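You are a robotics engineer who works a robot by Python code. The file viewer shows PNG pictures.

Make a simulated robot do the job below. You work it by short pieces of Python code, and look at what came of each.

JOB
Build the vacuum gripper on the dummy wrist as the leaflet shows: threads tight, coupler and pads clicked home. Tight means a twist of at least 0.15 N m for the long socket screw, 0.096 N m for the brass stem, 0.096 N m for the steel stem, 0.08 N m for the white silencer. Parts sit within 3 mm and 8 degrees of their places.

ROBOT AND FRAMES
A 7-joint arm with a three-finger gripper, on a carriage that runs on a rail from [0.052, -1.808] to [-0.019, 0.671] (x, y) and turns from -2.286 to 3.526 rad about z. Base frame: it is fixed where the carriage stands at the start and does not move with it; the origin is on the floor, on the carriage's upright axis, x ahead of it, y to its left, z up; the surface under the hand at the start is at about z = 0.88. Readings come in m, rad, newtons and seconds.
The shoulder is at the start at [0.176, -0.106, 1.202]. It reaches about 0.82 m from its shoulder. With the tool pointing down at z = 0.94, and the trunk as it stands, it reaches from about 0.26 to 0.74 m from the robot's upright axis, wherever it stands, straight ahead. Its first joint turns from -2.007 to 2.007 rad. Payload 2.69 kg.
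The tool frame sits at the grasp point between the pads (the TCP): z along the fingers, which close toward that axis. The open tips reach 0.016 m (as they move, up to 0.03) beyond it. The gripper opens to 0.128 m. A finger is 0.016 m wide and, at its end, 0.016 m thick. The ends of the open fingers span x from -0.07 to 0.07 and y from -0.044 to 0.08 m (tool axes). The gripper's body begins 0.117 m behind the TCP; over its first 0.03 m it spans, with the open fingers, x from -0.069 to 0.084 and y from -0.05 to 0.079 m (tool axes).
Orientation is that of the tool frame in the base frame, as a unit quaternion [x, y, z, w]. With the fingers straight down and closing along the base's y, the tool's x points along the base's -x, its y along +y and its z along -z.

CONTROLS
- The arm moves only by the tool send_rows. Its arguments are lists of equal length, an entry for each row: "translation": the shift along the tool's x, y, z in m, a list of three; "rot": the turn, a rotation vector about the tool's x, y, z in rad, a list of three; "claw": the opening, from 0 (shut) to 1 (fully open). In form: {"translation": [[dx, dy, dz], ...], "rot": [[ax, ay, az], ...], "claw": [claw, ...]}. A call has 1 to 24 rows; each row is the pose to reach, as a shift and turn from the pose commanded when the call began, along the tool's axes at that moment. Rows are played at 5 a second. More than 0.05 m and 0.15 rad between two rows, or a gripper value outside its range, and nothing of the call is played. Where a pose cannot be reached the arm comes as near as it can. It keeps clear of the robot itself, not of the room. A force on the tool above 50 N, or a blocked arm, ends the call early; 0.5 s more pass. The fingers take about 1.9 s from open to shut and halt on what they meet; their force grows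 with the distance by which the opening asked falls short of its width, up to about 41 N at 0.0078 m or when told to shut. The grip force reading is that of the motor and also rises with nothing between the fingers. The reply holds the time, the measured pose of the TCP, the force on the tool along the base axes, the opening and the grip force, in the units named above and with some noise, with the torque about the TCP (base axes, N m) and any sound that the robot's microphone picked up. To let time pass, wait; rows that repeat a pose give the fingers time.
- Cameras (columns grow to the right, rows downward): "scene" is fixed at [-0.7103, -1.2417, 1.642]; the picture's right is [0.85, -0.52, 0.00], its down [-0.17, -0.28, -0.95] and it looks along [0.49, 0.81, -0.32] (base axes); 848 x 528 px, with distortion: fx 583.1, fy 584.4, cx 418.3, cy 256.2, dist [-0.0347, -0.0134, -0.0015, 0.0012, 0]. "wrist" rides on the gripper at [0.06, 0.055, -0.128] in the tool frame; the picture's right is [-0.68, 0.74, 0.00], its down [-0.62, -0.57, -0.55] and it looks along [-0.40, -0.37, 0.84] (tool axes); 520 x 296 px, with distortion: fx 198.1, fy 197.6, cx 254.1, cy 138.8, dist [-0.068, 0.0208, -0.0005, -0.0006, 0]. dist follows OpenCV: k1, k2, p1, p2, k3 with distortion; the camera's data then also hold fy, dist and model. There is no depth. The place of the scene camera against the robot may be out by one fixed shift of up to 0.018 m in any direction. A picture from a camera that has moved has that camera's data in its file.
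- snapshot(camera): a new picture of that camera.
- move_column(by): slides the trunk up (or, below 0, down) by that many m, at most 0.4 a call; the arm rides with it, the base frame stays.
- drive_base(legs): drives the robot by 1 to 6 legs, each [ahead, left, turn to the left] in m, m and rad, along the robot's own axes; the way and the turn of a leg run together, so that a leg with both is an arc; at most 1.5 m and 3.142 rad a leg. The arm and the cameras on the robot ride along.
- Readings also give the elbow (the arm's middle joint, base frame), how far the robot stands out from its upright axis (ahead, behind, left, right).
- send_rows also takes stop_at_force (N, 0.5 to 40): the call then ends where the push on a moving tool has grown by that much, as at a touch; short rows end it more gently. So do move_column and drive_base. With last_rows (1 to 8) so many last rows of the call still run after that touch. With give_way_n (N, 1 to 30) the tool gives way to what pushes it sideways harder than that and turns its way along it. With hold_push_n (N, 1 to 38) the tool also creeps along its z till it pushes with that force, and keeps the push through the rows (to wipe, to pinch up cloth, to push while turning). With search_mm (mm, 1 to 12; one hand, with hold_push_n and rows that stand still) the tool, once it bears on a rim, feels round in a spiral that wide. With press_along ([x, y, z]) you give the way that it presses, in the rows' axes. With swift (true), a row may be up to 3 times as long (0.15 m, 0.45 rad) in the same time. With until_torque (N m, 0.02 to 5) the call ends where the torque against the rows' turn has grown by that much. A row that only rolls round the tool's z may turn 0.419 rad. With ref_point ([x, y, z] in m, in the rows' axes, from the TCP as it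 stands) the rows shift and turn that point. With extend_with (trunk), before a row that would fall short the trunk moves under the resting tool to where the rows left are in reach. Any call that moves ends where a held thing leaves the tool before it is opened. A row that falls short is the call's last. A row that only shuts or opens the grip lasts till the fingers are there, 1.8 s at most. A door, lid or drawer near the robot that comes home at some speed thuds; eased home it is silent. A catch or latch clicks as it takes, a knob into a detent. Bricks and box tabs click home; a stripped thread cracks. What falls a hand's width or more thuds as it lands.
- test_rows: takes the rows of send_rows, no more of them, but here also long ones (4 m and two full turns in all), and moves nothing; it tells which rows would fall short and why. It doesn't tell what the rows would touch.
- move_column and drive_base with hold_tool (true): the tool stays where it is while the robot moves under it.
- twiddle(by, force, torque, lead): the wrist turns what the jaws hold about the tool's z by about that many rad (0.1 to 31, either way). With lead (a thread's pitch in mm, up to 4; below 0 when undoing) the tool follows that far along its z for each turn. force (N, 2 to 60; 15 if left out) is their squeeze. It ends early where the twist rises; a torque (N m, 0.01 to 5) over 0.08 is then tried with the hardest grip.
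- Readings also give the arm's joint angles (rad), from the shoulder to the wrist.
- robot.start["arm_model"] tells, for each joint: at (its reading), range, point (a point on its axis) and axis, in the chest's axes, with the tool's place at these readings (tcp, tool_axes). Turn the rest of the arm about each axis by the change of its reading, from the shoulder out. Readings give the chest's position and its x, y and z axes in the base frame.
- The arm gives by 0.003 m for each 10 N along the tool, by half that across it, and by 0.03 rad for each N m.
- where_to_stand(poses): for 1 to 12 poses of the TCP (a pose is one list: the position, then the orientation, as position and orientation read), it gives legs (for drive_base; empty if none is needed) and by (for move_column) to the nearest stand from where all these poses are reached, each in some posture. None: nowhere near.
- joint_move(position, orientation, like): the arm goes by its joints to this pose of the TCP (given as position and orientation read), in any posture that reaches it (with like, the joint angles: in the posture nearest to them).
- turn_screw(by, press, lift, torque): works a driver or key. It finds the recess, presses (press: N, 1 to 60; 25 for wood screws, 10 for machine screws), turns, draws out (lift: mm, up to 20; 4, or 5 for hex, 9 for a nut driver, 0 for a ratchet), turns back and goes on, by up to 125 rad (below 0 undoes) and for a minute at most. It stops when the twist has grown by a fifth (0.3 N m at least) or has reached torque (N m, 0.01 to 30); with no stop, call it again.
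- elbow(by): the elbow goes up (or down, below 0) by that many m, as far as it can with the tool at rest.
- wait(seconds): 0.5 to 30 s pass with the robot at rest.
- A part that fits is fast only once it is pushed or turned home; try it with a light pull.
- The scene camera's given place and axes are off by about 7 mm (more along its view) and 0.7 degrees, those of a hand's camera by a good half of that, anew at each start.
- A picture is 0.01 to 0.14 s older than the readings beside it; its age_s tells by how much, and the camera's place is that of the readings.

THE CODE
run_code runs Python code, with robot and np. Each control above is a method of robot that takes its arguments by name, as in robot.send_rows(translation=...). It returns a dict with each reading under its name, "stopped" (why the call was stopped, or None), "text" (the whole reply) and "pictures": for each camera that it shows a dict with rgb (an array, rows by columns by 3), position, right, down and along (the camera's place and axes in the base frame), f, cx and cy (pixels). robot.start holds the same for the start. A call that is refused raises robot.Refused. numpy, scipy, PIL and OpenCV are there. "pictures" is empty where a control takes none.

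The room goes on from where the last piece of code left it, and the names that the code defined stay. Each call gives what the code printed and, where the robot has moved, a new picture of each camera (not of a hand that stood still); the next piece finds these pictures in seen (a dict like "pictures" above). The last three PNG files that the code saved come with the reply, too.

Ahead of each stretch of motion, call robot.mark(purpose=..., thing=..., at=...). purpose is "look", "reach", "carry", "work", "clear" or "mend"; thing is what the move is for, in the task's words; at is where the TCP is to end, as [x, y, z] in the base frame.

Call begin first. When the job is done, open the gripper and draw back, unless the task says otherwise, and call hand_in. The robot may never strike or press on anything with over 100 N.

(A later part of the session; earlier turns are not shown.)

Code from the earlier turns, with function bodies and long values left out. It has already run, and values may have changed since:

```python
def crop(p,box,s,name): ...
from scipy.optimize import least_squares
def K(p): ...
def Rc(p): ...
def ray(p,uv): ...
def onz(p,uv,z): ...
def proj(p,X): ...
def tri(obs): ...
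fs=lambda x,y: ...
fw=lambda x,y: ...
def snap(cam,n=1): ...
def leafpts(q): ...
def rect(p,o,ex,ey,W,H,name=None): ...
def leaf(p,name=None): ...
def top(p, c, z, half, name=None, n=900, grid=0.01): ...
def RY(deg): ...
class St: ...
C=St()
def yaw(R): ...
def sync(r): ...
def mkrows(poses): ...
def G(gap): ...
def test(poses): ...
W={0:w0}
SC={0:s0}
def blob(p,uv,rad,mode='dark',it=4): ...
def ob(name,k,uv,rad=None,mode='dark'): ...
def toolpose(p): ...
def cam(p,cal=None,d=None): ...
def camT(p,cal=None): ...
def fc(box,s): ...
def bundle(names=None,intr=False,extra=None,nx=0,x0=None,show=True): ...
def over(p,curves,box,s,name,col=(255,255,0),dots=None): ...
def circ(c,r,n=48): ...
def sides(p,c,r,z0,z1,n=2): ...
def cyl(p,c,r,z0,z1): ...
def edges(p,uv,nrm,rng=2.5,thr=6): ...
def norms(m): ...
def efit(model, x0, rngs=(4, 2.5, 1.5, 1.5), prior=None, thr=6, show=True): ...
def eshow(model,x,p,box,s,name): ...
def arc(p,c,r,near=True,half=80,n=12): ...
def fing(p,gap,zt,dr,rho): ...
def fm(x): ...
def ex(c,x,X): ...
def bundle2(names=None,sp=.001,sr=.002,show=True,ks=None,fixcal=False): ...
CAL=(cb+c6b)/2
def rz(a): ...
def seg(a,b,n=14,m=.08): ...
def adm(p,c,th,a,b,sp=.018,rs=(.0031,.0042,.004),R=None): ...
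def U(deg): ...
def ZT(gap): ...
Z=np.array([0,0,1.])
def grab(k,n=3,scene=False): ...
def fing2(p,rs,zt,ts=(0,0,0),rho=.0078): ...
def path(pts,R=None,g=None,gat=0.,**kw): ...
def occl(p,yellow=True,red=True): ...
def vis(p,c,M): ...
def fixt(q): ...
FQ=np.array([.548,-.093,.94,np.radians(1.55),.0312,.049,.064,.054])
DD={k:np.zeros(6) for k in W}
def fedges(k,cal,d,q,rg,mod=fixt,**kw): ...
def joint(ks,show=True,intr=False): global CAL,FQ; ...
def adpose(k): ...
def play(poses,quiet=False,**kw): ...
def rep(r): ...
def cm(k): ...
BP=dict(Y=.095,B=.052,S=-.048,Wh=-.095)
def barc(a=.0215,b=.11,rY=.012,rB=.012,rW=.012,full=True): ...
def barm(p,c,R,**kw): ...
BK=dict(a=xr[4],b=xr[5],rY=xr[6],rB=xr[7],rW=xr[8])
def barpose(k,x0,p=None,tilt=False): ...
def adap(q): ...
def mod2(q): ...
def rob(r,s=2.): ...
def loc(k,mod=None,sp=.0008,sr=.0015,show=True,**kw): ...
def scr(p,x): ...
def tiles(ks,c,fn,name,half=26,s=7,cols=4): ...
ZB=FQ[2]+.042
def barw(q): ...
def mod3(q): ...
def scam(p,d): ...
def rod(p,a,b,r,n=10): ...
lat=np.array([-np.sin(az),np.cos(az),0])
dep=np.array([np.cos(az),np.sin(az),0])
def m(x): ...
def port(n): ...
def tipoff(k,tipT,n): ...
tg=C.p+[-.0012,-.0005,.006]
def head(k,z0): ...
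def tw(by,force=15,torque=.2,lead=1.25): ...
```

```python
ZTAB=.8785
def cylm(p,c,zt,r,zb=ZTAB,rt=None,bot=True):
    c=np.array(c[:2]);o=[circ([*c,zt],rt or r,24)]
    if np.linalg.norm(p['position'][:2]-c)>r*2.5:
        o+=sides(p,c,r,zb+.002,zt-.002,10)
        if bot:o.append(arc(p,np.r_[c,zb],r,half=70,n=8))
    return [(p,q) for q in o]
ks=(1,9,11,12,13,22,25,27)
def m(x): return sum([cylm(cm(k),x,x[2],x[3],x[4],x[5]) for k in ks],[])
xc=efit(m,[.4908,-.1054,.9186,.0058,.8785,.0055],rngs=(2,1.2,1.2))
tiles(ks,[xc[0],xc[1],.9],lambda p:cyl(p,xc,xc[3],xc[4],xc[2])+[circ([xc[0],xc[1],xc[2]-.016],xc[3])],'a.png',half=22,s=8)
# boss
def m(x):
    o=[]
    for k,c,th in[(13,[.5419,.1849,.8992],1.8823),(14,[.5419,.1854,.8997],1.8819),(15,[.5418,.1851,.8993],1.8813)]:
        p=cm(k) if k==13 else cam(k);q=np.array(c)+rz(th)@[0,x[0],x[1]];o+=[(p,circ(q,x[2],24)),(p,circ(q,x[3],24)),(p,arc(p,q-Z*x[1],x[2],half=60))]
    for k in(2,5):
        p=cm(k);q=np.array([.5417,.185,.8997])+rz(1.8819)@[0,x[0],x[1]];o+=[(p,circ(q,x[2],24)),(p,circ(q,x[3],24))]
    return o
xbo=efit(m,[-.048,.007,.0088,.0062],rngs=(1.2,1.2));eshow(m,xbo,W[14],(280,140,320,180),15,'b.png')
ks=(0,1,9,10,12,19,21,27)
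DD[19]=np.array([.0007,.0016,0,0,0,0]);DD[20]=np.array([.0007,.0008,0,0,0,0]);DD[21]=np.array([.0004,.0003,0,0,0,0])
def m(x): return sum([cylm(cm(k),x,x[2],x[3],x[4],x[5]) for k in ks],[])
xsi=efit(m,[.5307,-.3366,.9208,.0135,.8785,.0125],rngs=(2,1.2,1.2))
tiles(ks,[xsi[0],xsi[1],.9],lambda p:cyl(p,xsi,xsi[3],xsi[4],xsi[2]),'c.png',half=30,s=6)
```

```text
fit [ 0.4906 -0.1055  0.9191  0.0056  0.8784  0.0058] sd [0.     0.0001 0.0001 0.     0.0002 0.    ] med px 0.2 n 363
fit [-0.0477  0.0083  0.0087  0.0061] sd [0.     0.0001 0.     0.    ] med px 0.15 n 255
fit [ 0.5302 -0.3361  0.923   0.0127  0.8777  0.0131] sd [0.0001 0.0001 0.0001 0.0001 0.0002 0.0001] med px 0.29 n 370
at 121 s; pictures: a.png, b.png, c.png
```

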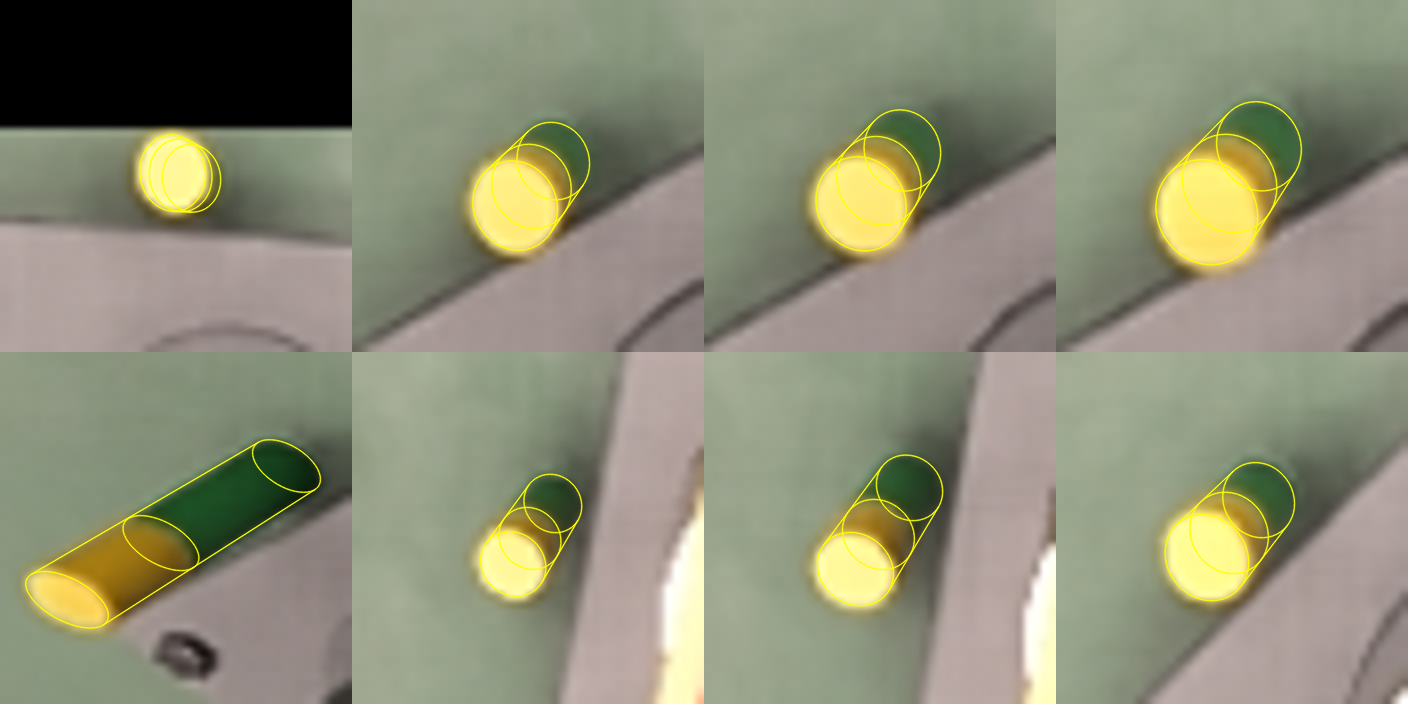

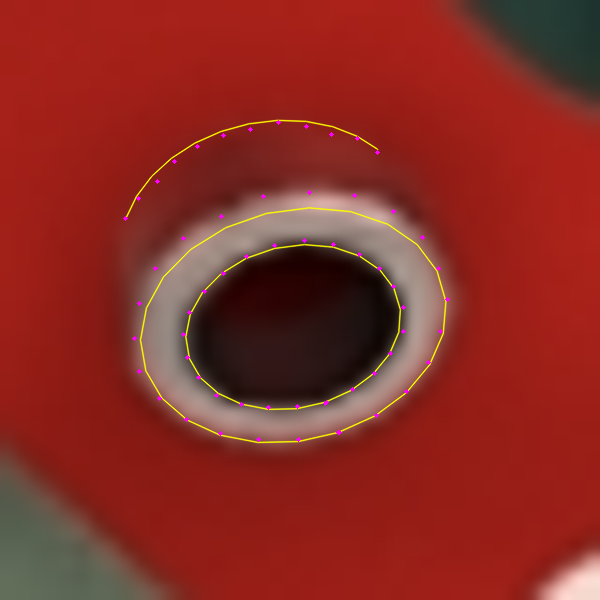

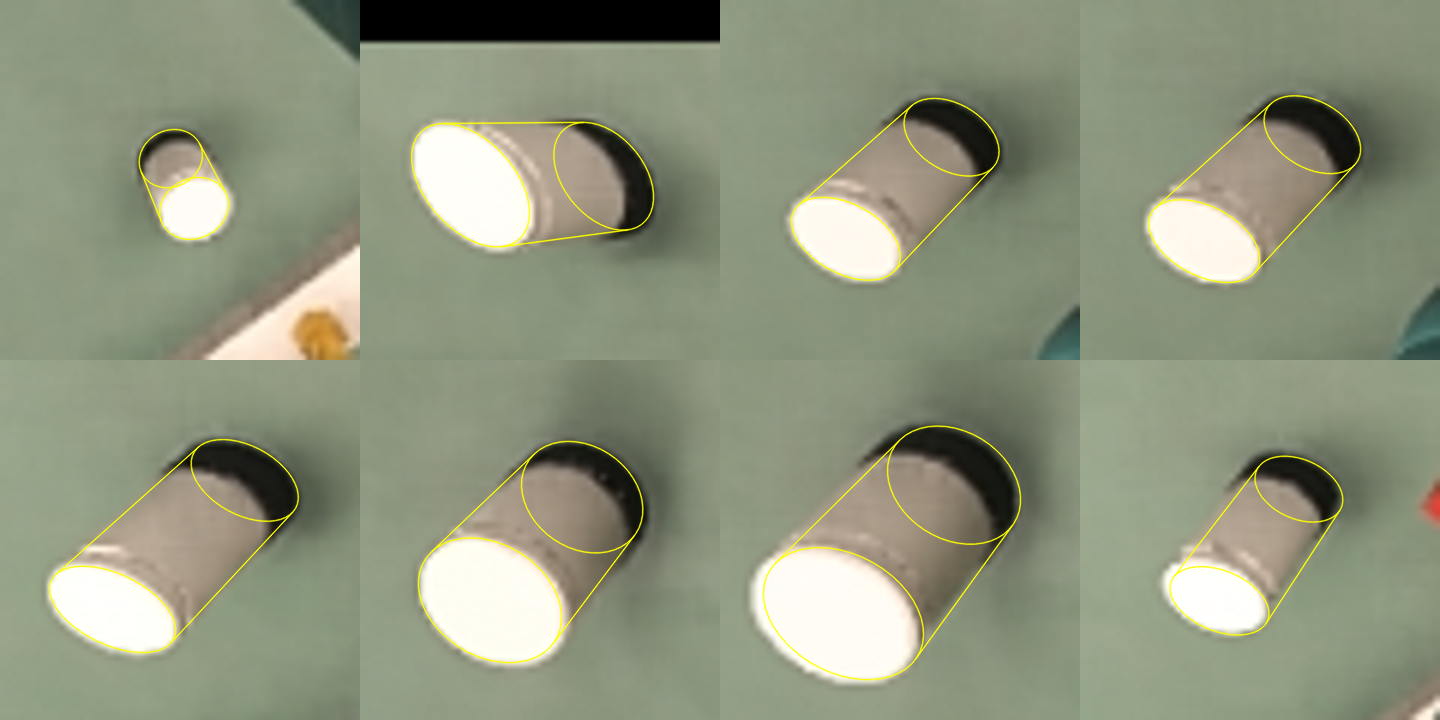

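```python
BP['S']=-.0479
gC=np.array([xc[0],xc[1],.9329])
robot.mark(purpose="reach",thing="green and yellow cartridge",at=gC.tolist())
tg=gC+[-.001,.001,.026]
r=play(path([C.p+Z*.028,[tg[0]-.002,tg[1],1.04],tg],RY(-28.5),G(.024),v=.025,rr=(.1,.5),blend=.022)+[(tg,RY(-28.5),G(.024))])
w=grab(28)
def aim(k,fn,x0,zt=.02,rngs=(4,2,1.2),box=(200,50,320,170)):
    p=cam(k);m=lambda x:fn(p,x);x=efit(m,x0[:2],rngs=rngs);d=x-(p['t']+p['Rt'][:,2]*zt)[:2];print('need mm',d*1000);eshow(m,x,W[k],box,7,'a.png');return np.r_[d,0]
d=aim(28,lambda p,x:cylm(p,x,xc[2],xc[3],xc[4],xc[5]),xc)
```

```text
t 123.8 pos [0.4907, -0.1045, 0.9575] yaw -28.49 z [ 0.  0. -1.] F [-0.7, 0.1, -0.7] T [-0.02, -0.01, 0.01] gap 0.0236 gf 0.1 J [0.023, 0.33, 0.559, 2.248, -0.101, 0.387, 0.049] STOP: None
pic 28 tool [ 0.4904 -0.1051  0.9578] yaw -28.62 z [-0.0023 -0.0007 -1.    ] err [ 0.8036 -0.5614 -1.1077] rot [-0.0007  0.0023 -0.0021]
fit [ 0.4896 -0.1066] sd [0.0001 0.0001] med px 0.22 n 51
need mm [-0.7572 -1.4735]
at 124 s; pictures: scene, wrist, a.png
```

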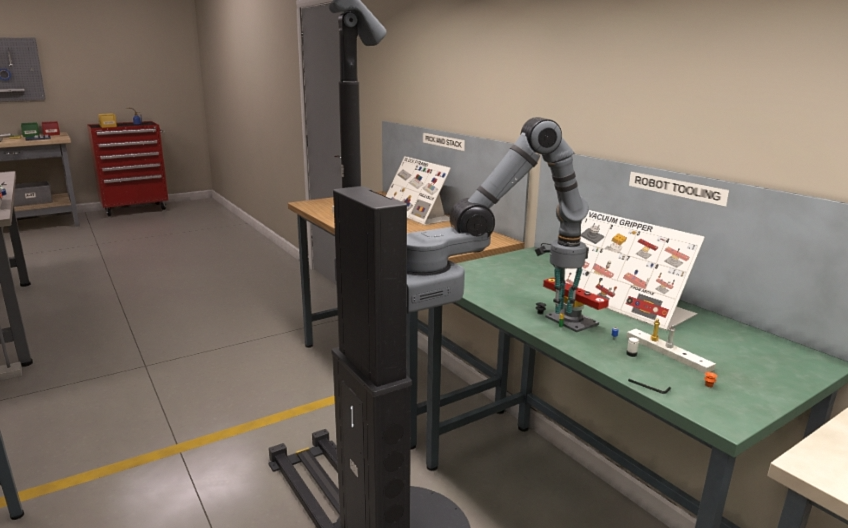

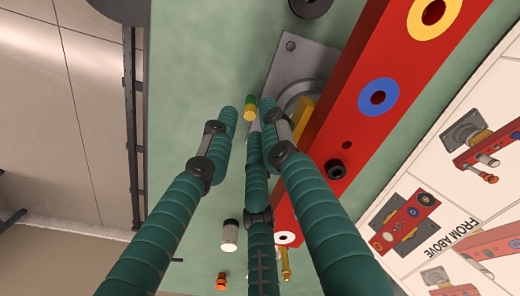

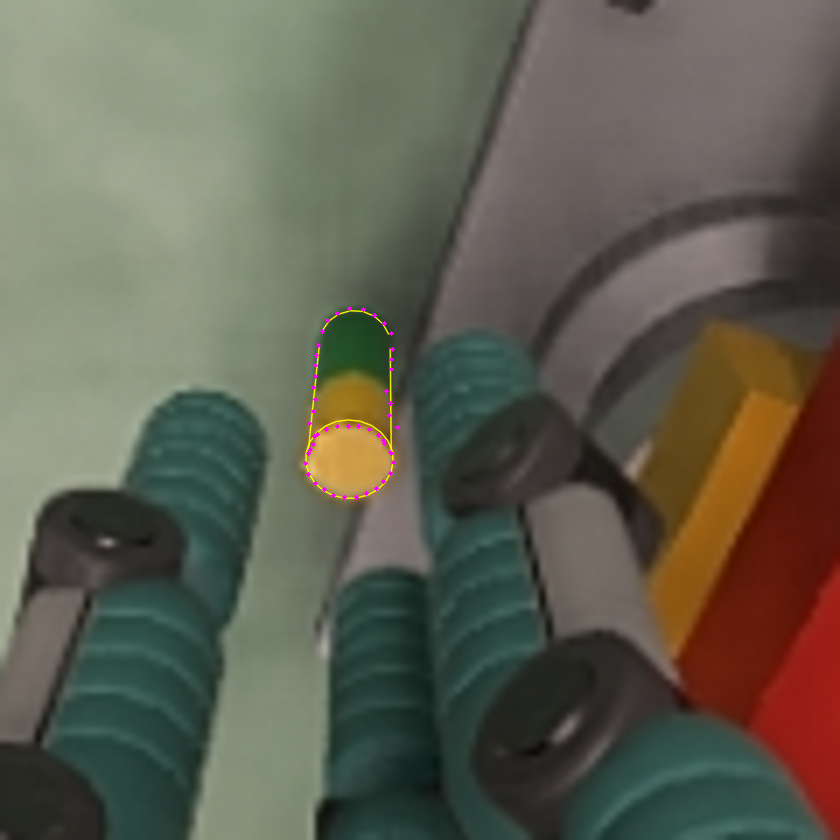

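```python
tg=C.p+d-Z*.0255
r=play(path(tg,v=.01)+[(tg,C.R,C.g)])
w=grab(29);d=aim(29,lambda p,x:cylm(p,x,xc[2],xc[3],xc[4],xc[5]),xc)
def close(d,gap,n=3):
    tg=C.p+d;return play([(tg,C.R,C.g)]*(1 if np.linalg.norm(d)>.0008 else 0)+[(tg,C.R,G(gap))]*n)
if np.linalg.norm(d)<.003:
    r=close(d*.8,.007)
    w=grab(30);crop(w,(200,50,320,170),6,'b.png')
```

```text
t 125.1 pos [0.4893, -0.1074, 0.9344] yaw -28.60 z [ 0.  0. -1.] F [0.6, 0.0, -0.7] T [0.02, 0.01, 0.02] gap 0.0236 gf 0.1 J [0.019, 0.344, 0.642, 2.251, -0.075, 0.286, 0.066] STOP: None
pic 29 tool [ 0.4895 -0.1058  0.9326] yaw -28.65 z [-0.0001 -0.001  -1.    ] err [ 0.6002  0.2594 -0.8271] rot [-0.001   0.0001 -0.0027]
fit [ 0.4899 -0.1045] sd [0.0001 0.0001] med px 0.11 n 51
need mm [0.3937 1.258 ]
t 126.4 pos [0.4903, -0.1063, 0.935] yaw -28.60 z [ 0.  0. -1.] F [-0.9, -0.2, -0.8] T [0.06, 0.01, 0.01] gap 0.0116 gf 18.9 J [0.019, 0.342, 0.639, 2.251, -0.075, 0.29, 0.066] STOP: None
    {'mean force': [-0.07, 0.02, 0.51]}
pic 30 tool [ 0.489  -0.107   0.9337] yaw -28.67 z [ 0.0008 -0.0006 -1.    ] err [-0.1324 -2.0149  0.2705] rot [-0.0006 -0.0008 -0.0031]
at 126 s; pictures: scene, wrist, a.png, b.png
```

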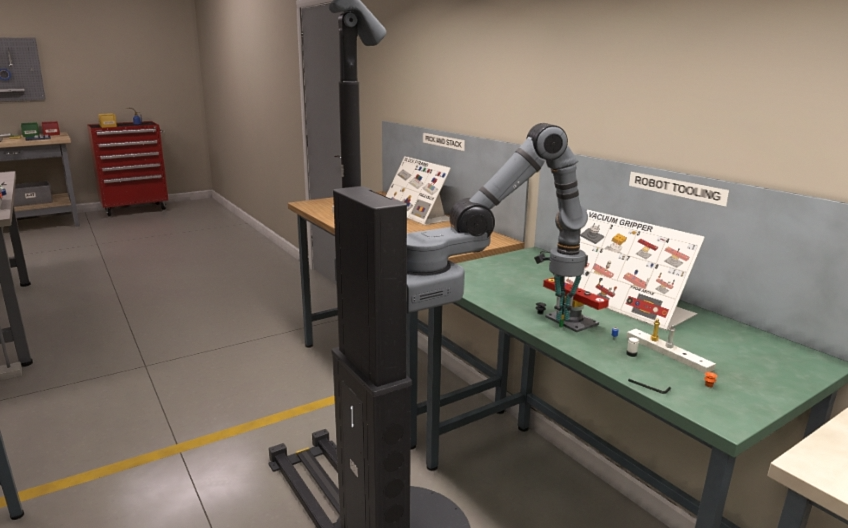

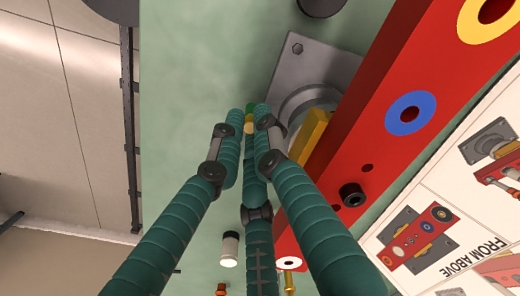

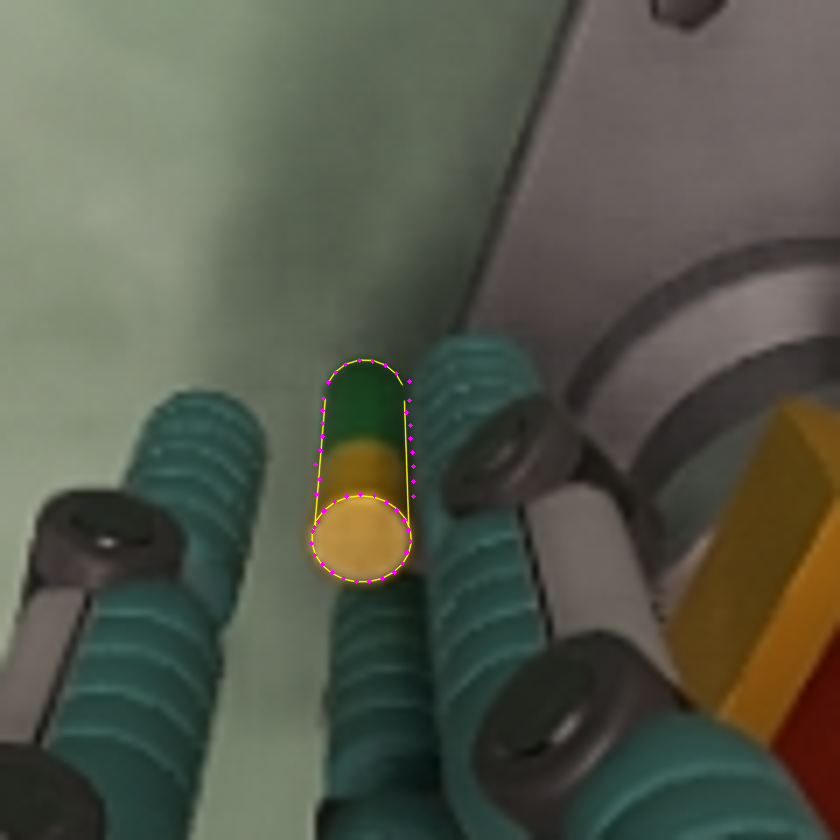

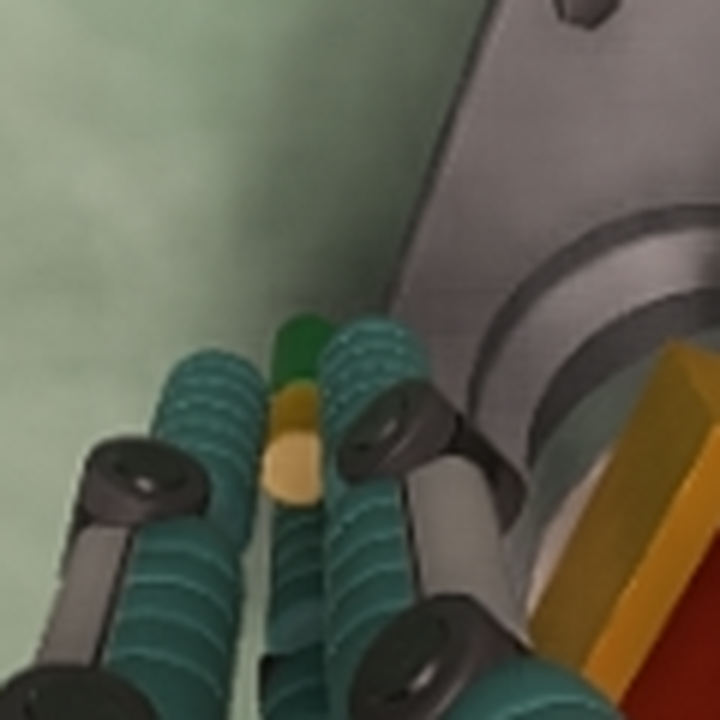

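```python
PS=port('S');tg=PS+[-.0008,.001,.008+.0555+.006]
robot.mark(purpose="carry",thing="green and yellow cartridge",at=(PS+Z*.039).tolist())
r=play(path([[C.p[0]-.001,C.p[1],1.068],tg+Z*.014+[-.004,.002,0],tg],v=.025,blend=.025)+[(tg,C.R,C.g)])
w=grab(31,scene=True)
pT=camT(31)
def m(x):
    h=np.array([0,0,.021]);t=lat*x[0]+dep*x[1]+[0,0,x[2]+.0407];tp=h+(h-t)*(.021-x[2])/(t[2]-.021)
    return rod(pT,h+(t-h)*.5,t,.0058)[::-1][SI:SI+1]+[(pT,arc(pT,t,.0058,half=70)),(pT,circ(tp,.0058,24))]
SI=0 if proj(pT,rod(pT,[0,0,.03],[0,0,.05],.0058)[1][1])[0,0]<250 else 1
x=efit(m,[0,0,.0148],rngs=(1.5,1.2),thr=3);eshow(m,x,W[31],(230,90,275,140),18,'a.png')
tipC=lat*x[0]+dep*x[1]+[0,0,x[2]+.0407];o=tipoff(31,tipC,'S')
over(cm(31),barw(FQ)+[circ(PS+Z*.008,.0061),circ(PS+Z*.008,.0087)],(210,0,310,140),7,'b.png');
```

```text
t 129.0 pos [0.5493, -0.1406, 1.0517] yaw -28.60 z [ 0.  0. -1.] F [-0.8, -0.2, -0.2] T [-0.03, 0.01, 0.0] gap 0.0116 gf 17.6 J [0.117, 0.236, 0.466, 1.848, -0.257, 0.965, -0.11] STOP: None
pic 31 tool [ 0.5485 -0.1416  1.0497] yaw -28.59 z [-0.0032 -0.0005 -1.    ] err [-0.6326 -1.0994 -1.4874] rot [-0.0005  0.0032 -0.0015]
fit [0.0005 0.0022 0.0146] sd [0.0001 0.0001 0.0002] med px 0.12 n 40
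loc 31 [ 1.3441  0.0276  0.9433  0.757  -2.1499 -1.9623] n 117 tool [ 0.5498 -0.1415  1.0506] err [ 0.7114 -1.0718 -0.5441]
tip off mm [-0.3333  2.1911 13.6812]
at 129 s; pictures: scene, wrist, a.png, b.png
```

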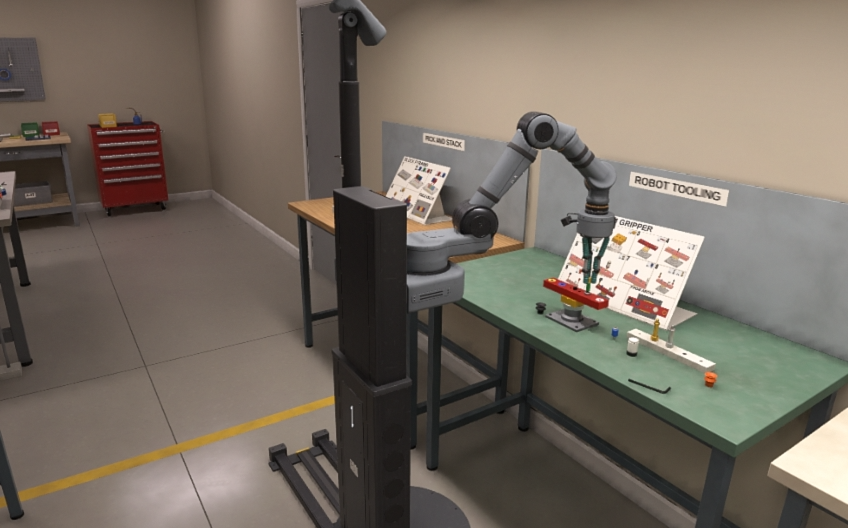

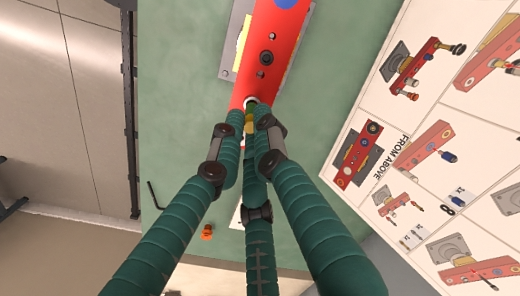

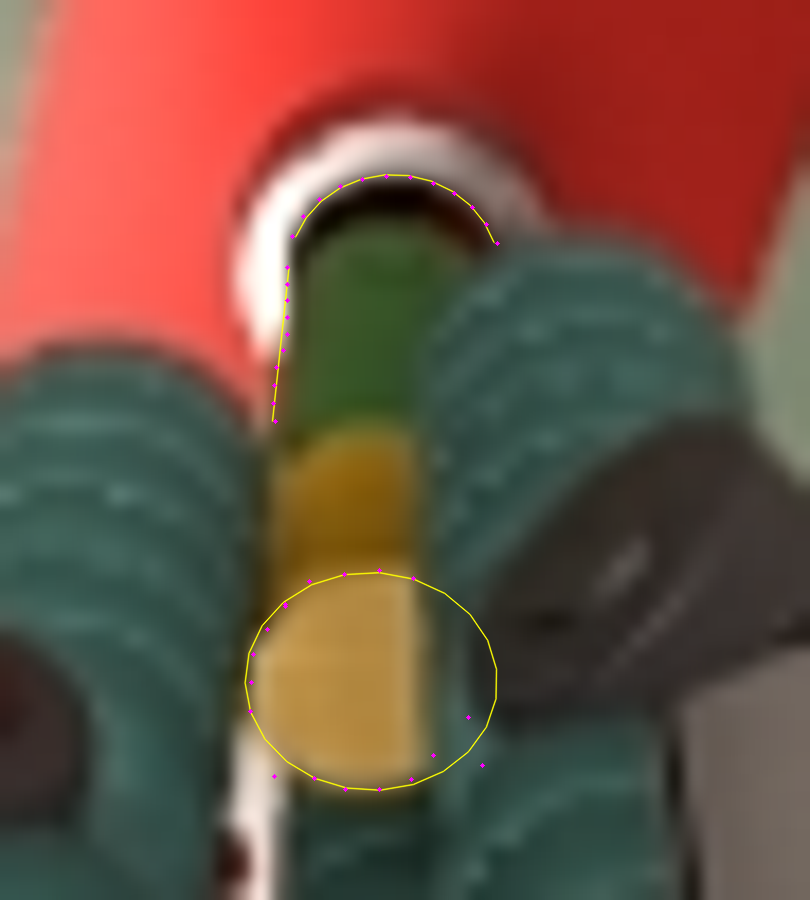

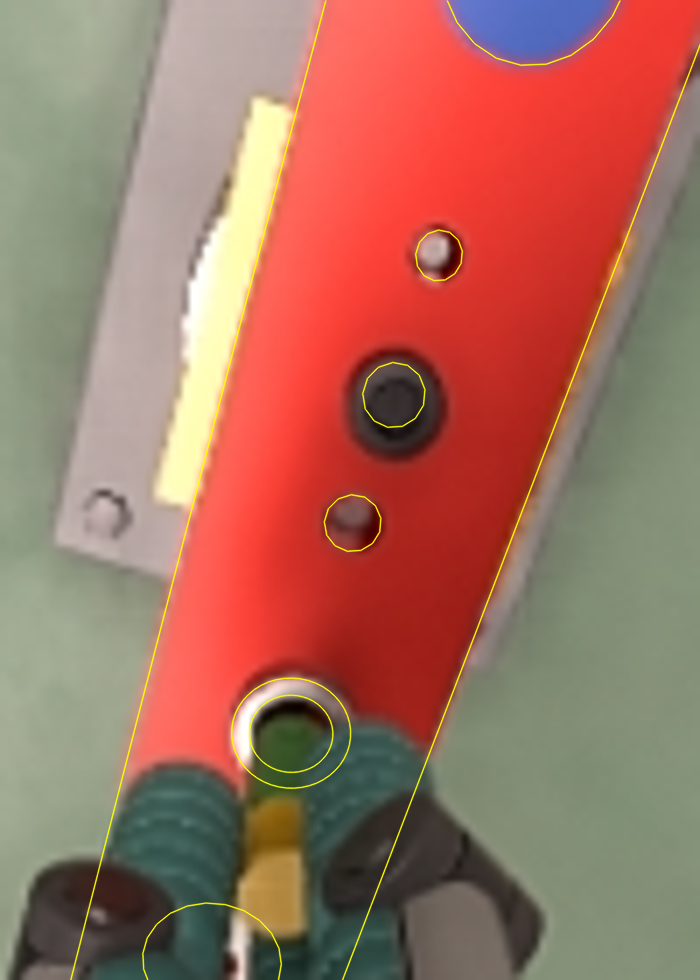

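```python
pT=camT(30);x=efit(m,[0,0,.0146],rngs=(1.2,1.2),thr=3);tipC=lat*x[0]+dep*x[1]+[0,0,x[2]+.0407];print(tipC)
BQ=np.array([FQ[0],FQ[1],ZB,FQ[3]])
def barw(q=None,b=None):
    b=BQ if b is None else b;cs=barc(**BK);return [b[:3]+c@rz(b[3]).T for i,c in enumerate(cs) if i!=8]
def refit_bar(ks):
    global BQ
    x=np.r_[BQ,np.zeros(6*len(ks))]
    for rg in(3,1.5):
        E=[fedges(k,CAL,x[4+6*j:10+6*j],FQ,rg,lambda q:fixt(FQ)[2:]+barw(b=x[:4]),yellow=False,red=False) for j,k in enumerate(ks)]
        def res(x):
            P=np.concatenate(fixt(FQ)[2:]+barw(b=x[:4]));D=x[4:].reshape(-1,6)
            return np.concatenate([(D/np.array([.0008]*3+[.0018]*3)).ravel()]+[rob(((proj(cam(k,CAL,D[j]),P)-E[j][0])*E[j][1]).sum(1)[E[j][2]]/.45) for j,k in enumerate(ks)])
        f=least_squares(res,x,x_scale=.001);x=f.x
    BQ=x[:4];print(BQ,np.degrees(BQ[3]));print(x[4:].reshape(-1,6)*1000)
    for j,k in enumerate(ks):DD[k]=x[4+6*j:10+6*j]
refit_bar([22,23,24,25]);refit_bar([27,28,29,30,31])
def port(n): return BQ[:3]+rz(BQ[3])@[0,BP.get(n,0),0]
o=tipoff(31,tipC,'S')
p=cm(31);PS=port('S')
def m(x): c=np.r_[x,PS[2]+.008];return [(p,arc(p,c,.0061,half=70)),(p,arc(p,c,.0088,half=80))]
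x=efit(m,PS[:2],rngs=(1.2,1.2));print((x-PS[:2])*1000,(C.t+C.Ra@tipC)[:2]-x)
```

```text
fit [ 0.0001 -0.0003  0.0133] sd [0.0001 0.0001 0.0002] med px 0.13 n 38
[-0.0003 -0.0001  0.054 ]
[ 0.5491 -0.0931  0.984   0.0278] 1.590421259143201
[[ 0.4422  0.5121  2.1599  0.9263  1.2749 -0.7279]
 [ 1.1585 -0.2859  1.1603  0.9613  0.1092 -0.9166]
 [ 0.5978  0.952   2.6214  2.9053 -2.9623 -0.8141]
 [ 0.6416  0.2543  2.2127  1.9955 -2.8189 -0.285 ]]
[ 0.5485 -0.0934  0.9837  0.0337] 1.9296976967243336
[[-0.3058 -0.1276  1.7017  1.1945  0.0099 -0.2246]
 [ 1.0752  0.7117  1.498  -0.3668 -0.2728 -1.6771]
 [ 0.9228 -0.9983  1.6738 -0.5403 -2.1542 -2.2984]
 [ 1.1545  0.6807  1.5679  0.1893 -4.3592 -0.0188]
 [ 1.3824  0.1819  1.76    1.3416 -2.1561 -0.5564]]
loc 31 [ 1.374   0.2002  1.8373  1.0932 -2.0747 -0.3669] n 108 tool [ 0.5498 -0.1414  1.0515] err [ 0.7414 -0.8992  0.3499]
tip off mm [-0.1646 -0.3217 13.7333]
fit [ 0.5503 -0.141 ] sd [0.0001 0.0001] med px 0.14 n 23
[0.2112 0.2901] [-0.0004 -0.0006]
at 129 s; pictures: none, as the robot has not moved
```

```python
BQ[2]=.982;ZB=.982
def mod3(q): return barw()
def down(dxy,ds,f):
    p0=C.p+np.r_[dxy[:2],0];P=[(p0-Z*d,C.R,C.g) for d in ds];return play(P+P[-1:],stop_at_force=f)
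r=down([.0002,.0004],[.0015,.003,.0045,.006,.008,.011,.015,.019,.023,.026,.028,.030,.0315,.033,.034],5)
w=grab(32,scene=True);o=tipoff(32,tipC,'S');crop(w,(200,50,320,170),6,'a.png');crop(SC[32],(555,250,625,320),10,'b.png')
```

```text
t 132.5 pos [0.5498, -0.141, 1.0206] yaw -28.60 z [-0.0005 -0.0019 -1.    ] F [-0.9, -0.3, 0.3] T [0.01, 0.02, -0.03] gap 0.0116 gf 18.0 J [0.105, 0.25, 0.529, 1.89, -0.222, 0.84, -0.075] STOP: stopped in row 15: the force on the tool changed by as much as was asked; the commanded pose now lies on the row's line, as far along as the tool got
pic 32 tool [ 0.5504 -0.1411  1.0209] yaw -28.65 z [-0.0007 -0.0024 -1.    ] err [ 1.111  -1.0737  0.2655] rot [-0.0024  0.0007 -0.0026]
loc 32 [-0.3173  0.9926  0.1129  0.4588 -0.0243 -0.944 ] n 65 tool [ 0.5501 -0.1401  1.021 ] err [ 0.7937 -0.081   0.3784]
tip off mm [  0.1158   0.7586 -15.0593]
at 132 s; pictures: scene, wrist, a.png, b.png
```

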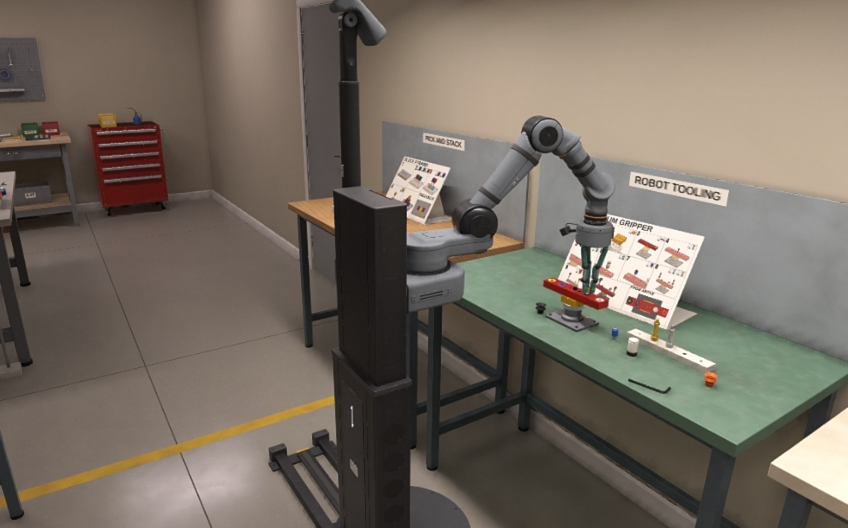

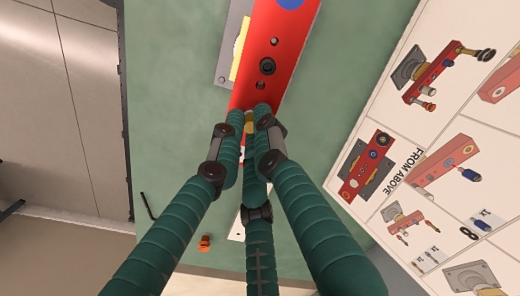

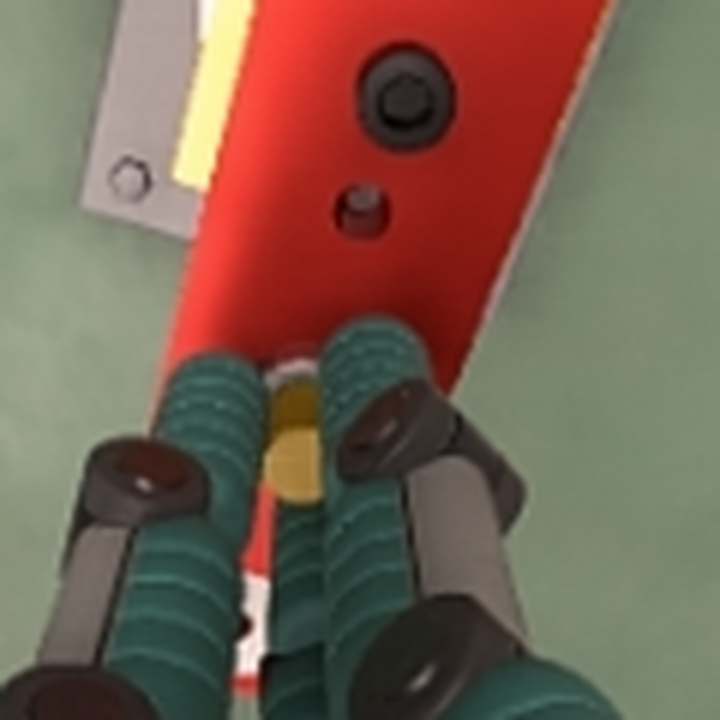

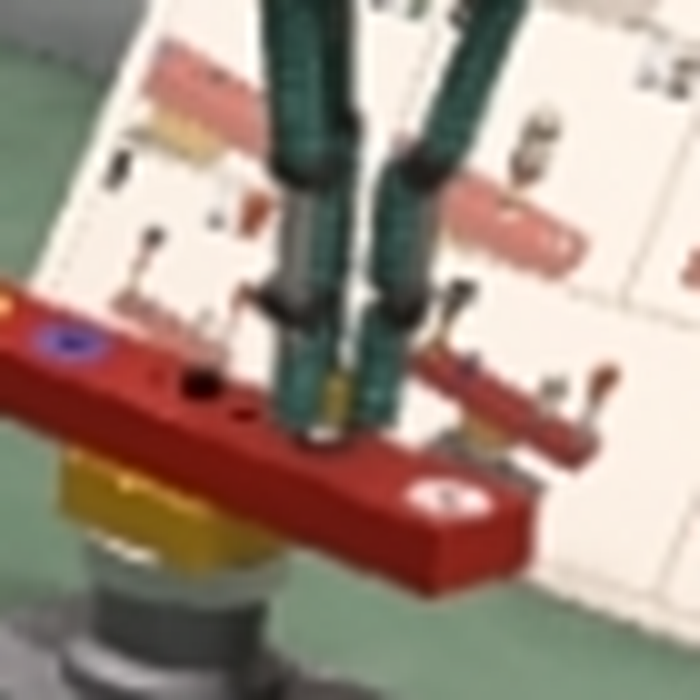

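```python
robot.mark(purpose="clear",thing="green and yellow cartridge",at=(C.p+Z*.03).tolist())
r=play([(C.p,C.R,G(.042))])
gI=np.array([xsi[0],xsi[1],.930])
robot.mark(purpose="reach",thing="white silencer",at=gI.tolist())
tg=gI+[-.0005,.0015,.032]
r=play(path([C.p+Z*.038,[.54,-.26,1.05],tg+Z*.04,tg],v=.035,blend=.03)+[(tg,C.R,C.g)])
w=grab(33,scene=True)
silm=lambda p,x:cylm(p,x,xsi[2],.013,xsi[4],.0132)
d=aim(33,silm,xsi,zt=.04);crop(SC[33],(535,260,635,330),9,'b.png')
```

```text
t 133.2 pos [0.5504, -0.1387, 1.0206] yaw -28.60 z [-0.0005 -0.0019 -1.    ] F [0.2, 0.2, 0.3] T [-0.03, -0.02, -0.04] gap 0.0415 gf 0.1 J [0.105, 0.248, 0.531, 1.888, -0.222, 0.841, -0.073] STOP: None
    {'mean force': [-0.06, 0.14, -0.1]}
t 135.8 pos [0.5281, -0.3337, 0.961] yaw -28.60 z [-0.0005 -0.0019 -1.    ] F [0.1, 0.3, -0.5] T [-0.05, 0.01, 0.01] gap 0.0415 gf 0.0 J [0.417, 0.278, 0.843, 1.543, -0.232, 0.88, -0.426] STOP: None
pic 33 tool [ 0.5295 -0.336   0.9612] yaw -28.70 z [-0.0005 -0.0017 -1.    ] err [-0.2606 -1.3849 -0.7799] rot [-0.0017  0.0005 -0.0034]
fit [ 0.5305 -0.338 ] sd [0.0001 0.0001] med px 0.36 n 47
need mm [ 1.0795 -1.9699]
at 136 s; pictures: scene, wrist, a.png, b.png
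```

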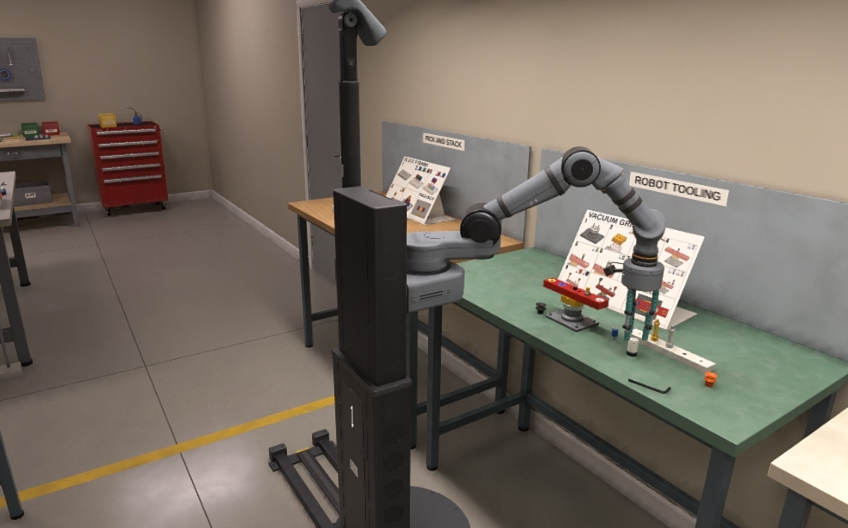

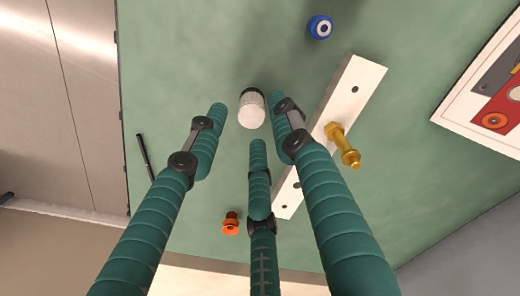

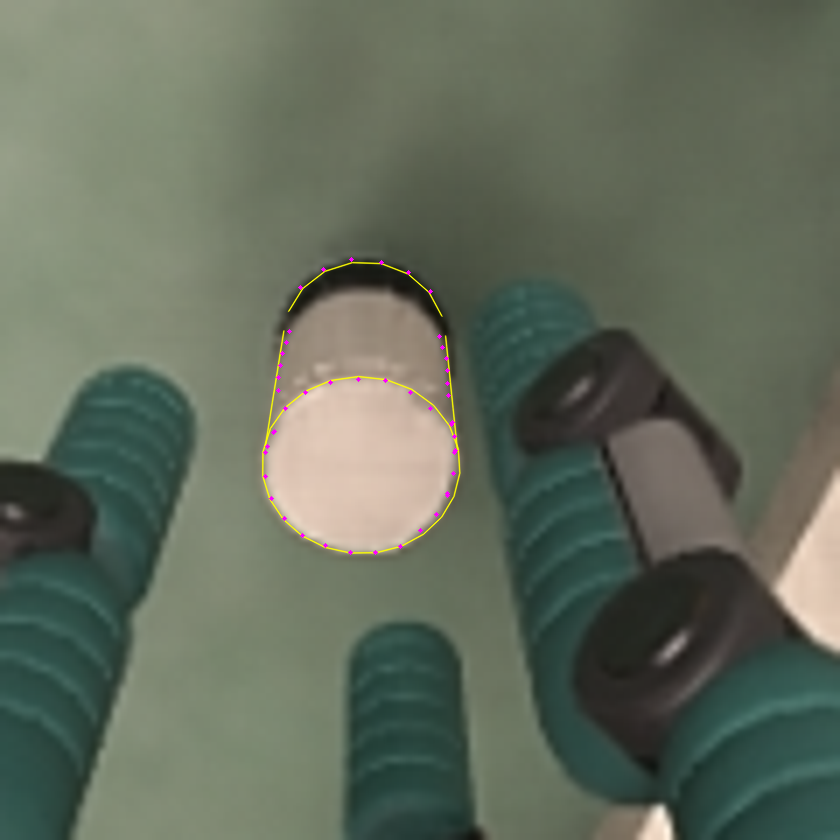

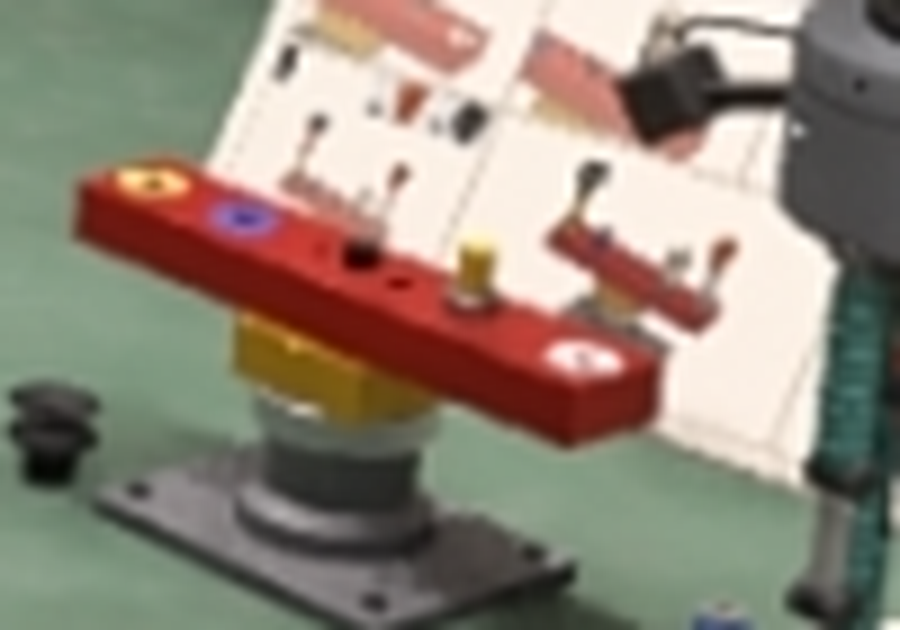

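```python
tg=C.p+d*.75-Z*.0315
r=play(path(tg,v=.012)+[(tg,C.R,C.g)])
w=grab(34);d=aim(34,silm,xsi,zt=.03)
if np.linalg.norm(d)<.003:
    r=close(d*.8,.0215)
    w=grab(35);pT=camT(35)
    def silT(pT,x):
        h=np.array([0,0,.018]);t=lat*x[0]+dep*x[1]+[0,0,x[2]+.045];tp=h+(h-t)*(.018-x[2])/(t[2]-.018)
        return [(pT,arc(pT,t,.0137,half=60)),(pT,circ(tp,.0128,30))]
    m=lambda x:silT(pT,x)
    x=efit(m,[0,0,.007],rngs=(2,1.2),thr=3);eshow(m,x,W[35],(220,85,290,160),11,'b.png')
```

```text
t 137.0 pos [0.5296, -0.3374, 0.9315] yaw -28.60 z [-0.0005 -0.0019 -1.    ] F [-0.2, 0.5, 0.7] T [0.01, -0.03, 0.01] gap 0.0415 gf 0.2 J [0.415, 0.283, 0.922, 1.529, -0.211, 0.805, -0.408] STOP: None
pic 34 tool [ 0.5305 -0.3371  0.9304] yaw -28.70 z [ 0.0001 -0.0021 -1.    ] err [ 0.002  -1.0627 -0.1317] rot [-0.0021 -0.0001 -0.0035]
fit [ 0.5304 -0.336 ] sd [0.0001 0.0001] med px 0.32 n 48
need mm [-0.1062  1.1617]
t 138.6 pos [0.5295, -0.3354, 0.9322] yaw -28.60 z [ 0.  0. -1.] F [-0.8, -0.5, -0.6] T [0.0, 0.02, 0.03] gap 0.0254 gf 15.1 J [0.414, 0.283, 0.916, 1.534, -0.209, 0.803, -0.405] STOP: None
    {'mean force': [0.1, 0.29, 0.26]}
pic 35 tool [ 0.5297 -0.336   0.9303] yaw -28.61 z [-0.0009 -0.0015 -1.    ] err [-0.7174 -0.871  -0.2058] rot [-0.0015  0.0009 -0.0019]
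fit [ 0.0005 -0.0009  0.0071] sd [0.0002 0.0001 0.0001] med px 0.14 n 37
at 139 s; pictures: scene, wrist, a.png, b.png
```

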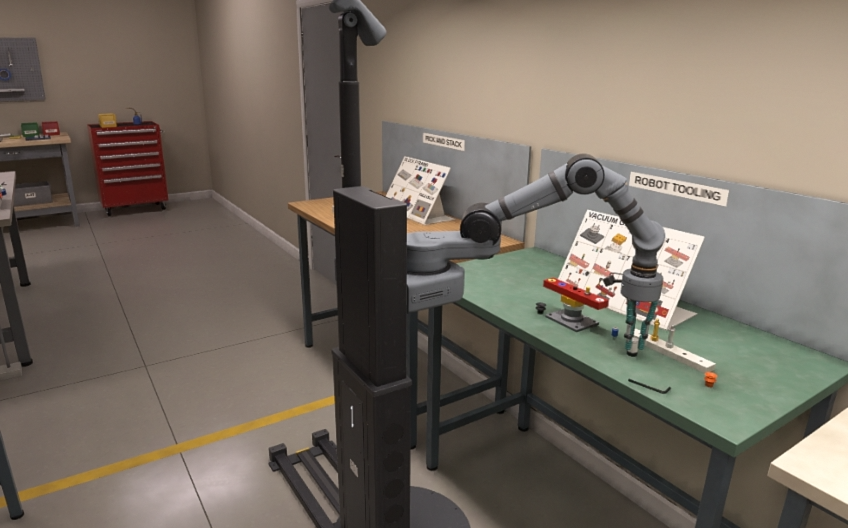

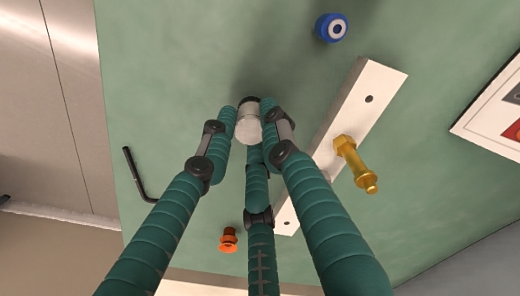

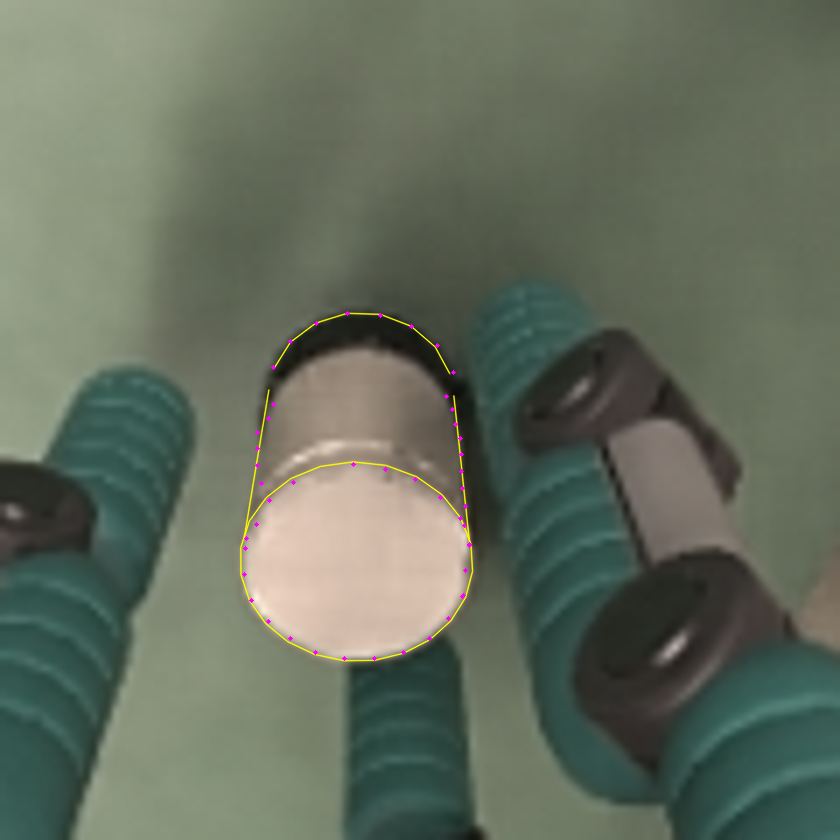

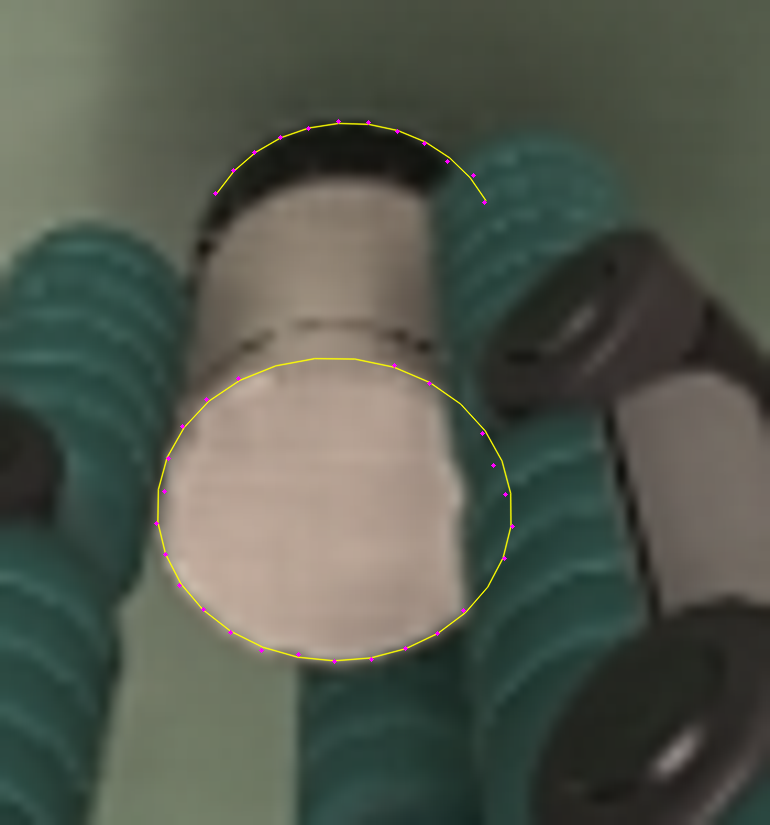

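```python
tipI=lat*.0003-dep*.0002+[0,0,.052]
PS=port('S');tg=PS+[-.0006,.0008,.084]
robot.mark(purpose="carry",thing="white silencer",at=(PS+Z*.058).tolist())
r=play(path([[C.p[0],C.p[1],1.075],tg+Z*.014+[0,-.02,0],tg],v=.03,blend=.05)+[(tg,C.R,C.g)])
w=grab(36);o=tipoff(36,tipI,'S')
pT=camT(36);m=lambda x:silT(pT,x);x=efit(m,x,rngs=(1.2,1.2),thr=3)
over(cm(36),barw()+[circ(PS+Z*.008,.0087)],(210,0,310,150),7,'b.png');
```

```text
t 141.9 pos [0.5483, -0.1401, 1.0669] yaw -28.60 z [-0.0005 -0.0019 -1.    ] F [-0.9, 0.7, -0.3] T [-0.01, 0.0, 0.02] gap 0.0254 gf 15.8 J [0.131, 0.213, 0.431, 1.834, -0.276, 1.025, -0.117] STOP: None
pic 36 tool [ 0.5487 -0.1407  1.0662] yaw -28.66 z [-0.0003 -0.0029 -1.    ] err [-0.7584 -0.2587  0.2185] rot [-0.0029  0.0003 -0.0028]
loc 36 [-0.2664  1.0721 -0.4674  0.7694  0.1341 -0.5635] n 65 tool [ 0.5485 -0.1396  1.0658] err [-1.0247  0.8134 -0.2489]
tip off mm [-1.3009  1.4076 31.7513]
fit [ 0.0006 -0.0006  0.0071] sd [0.0002 0.0001 0.0001] med px 0.2 n 37
at 142 s; pictures: scene, wrist, b.png
```

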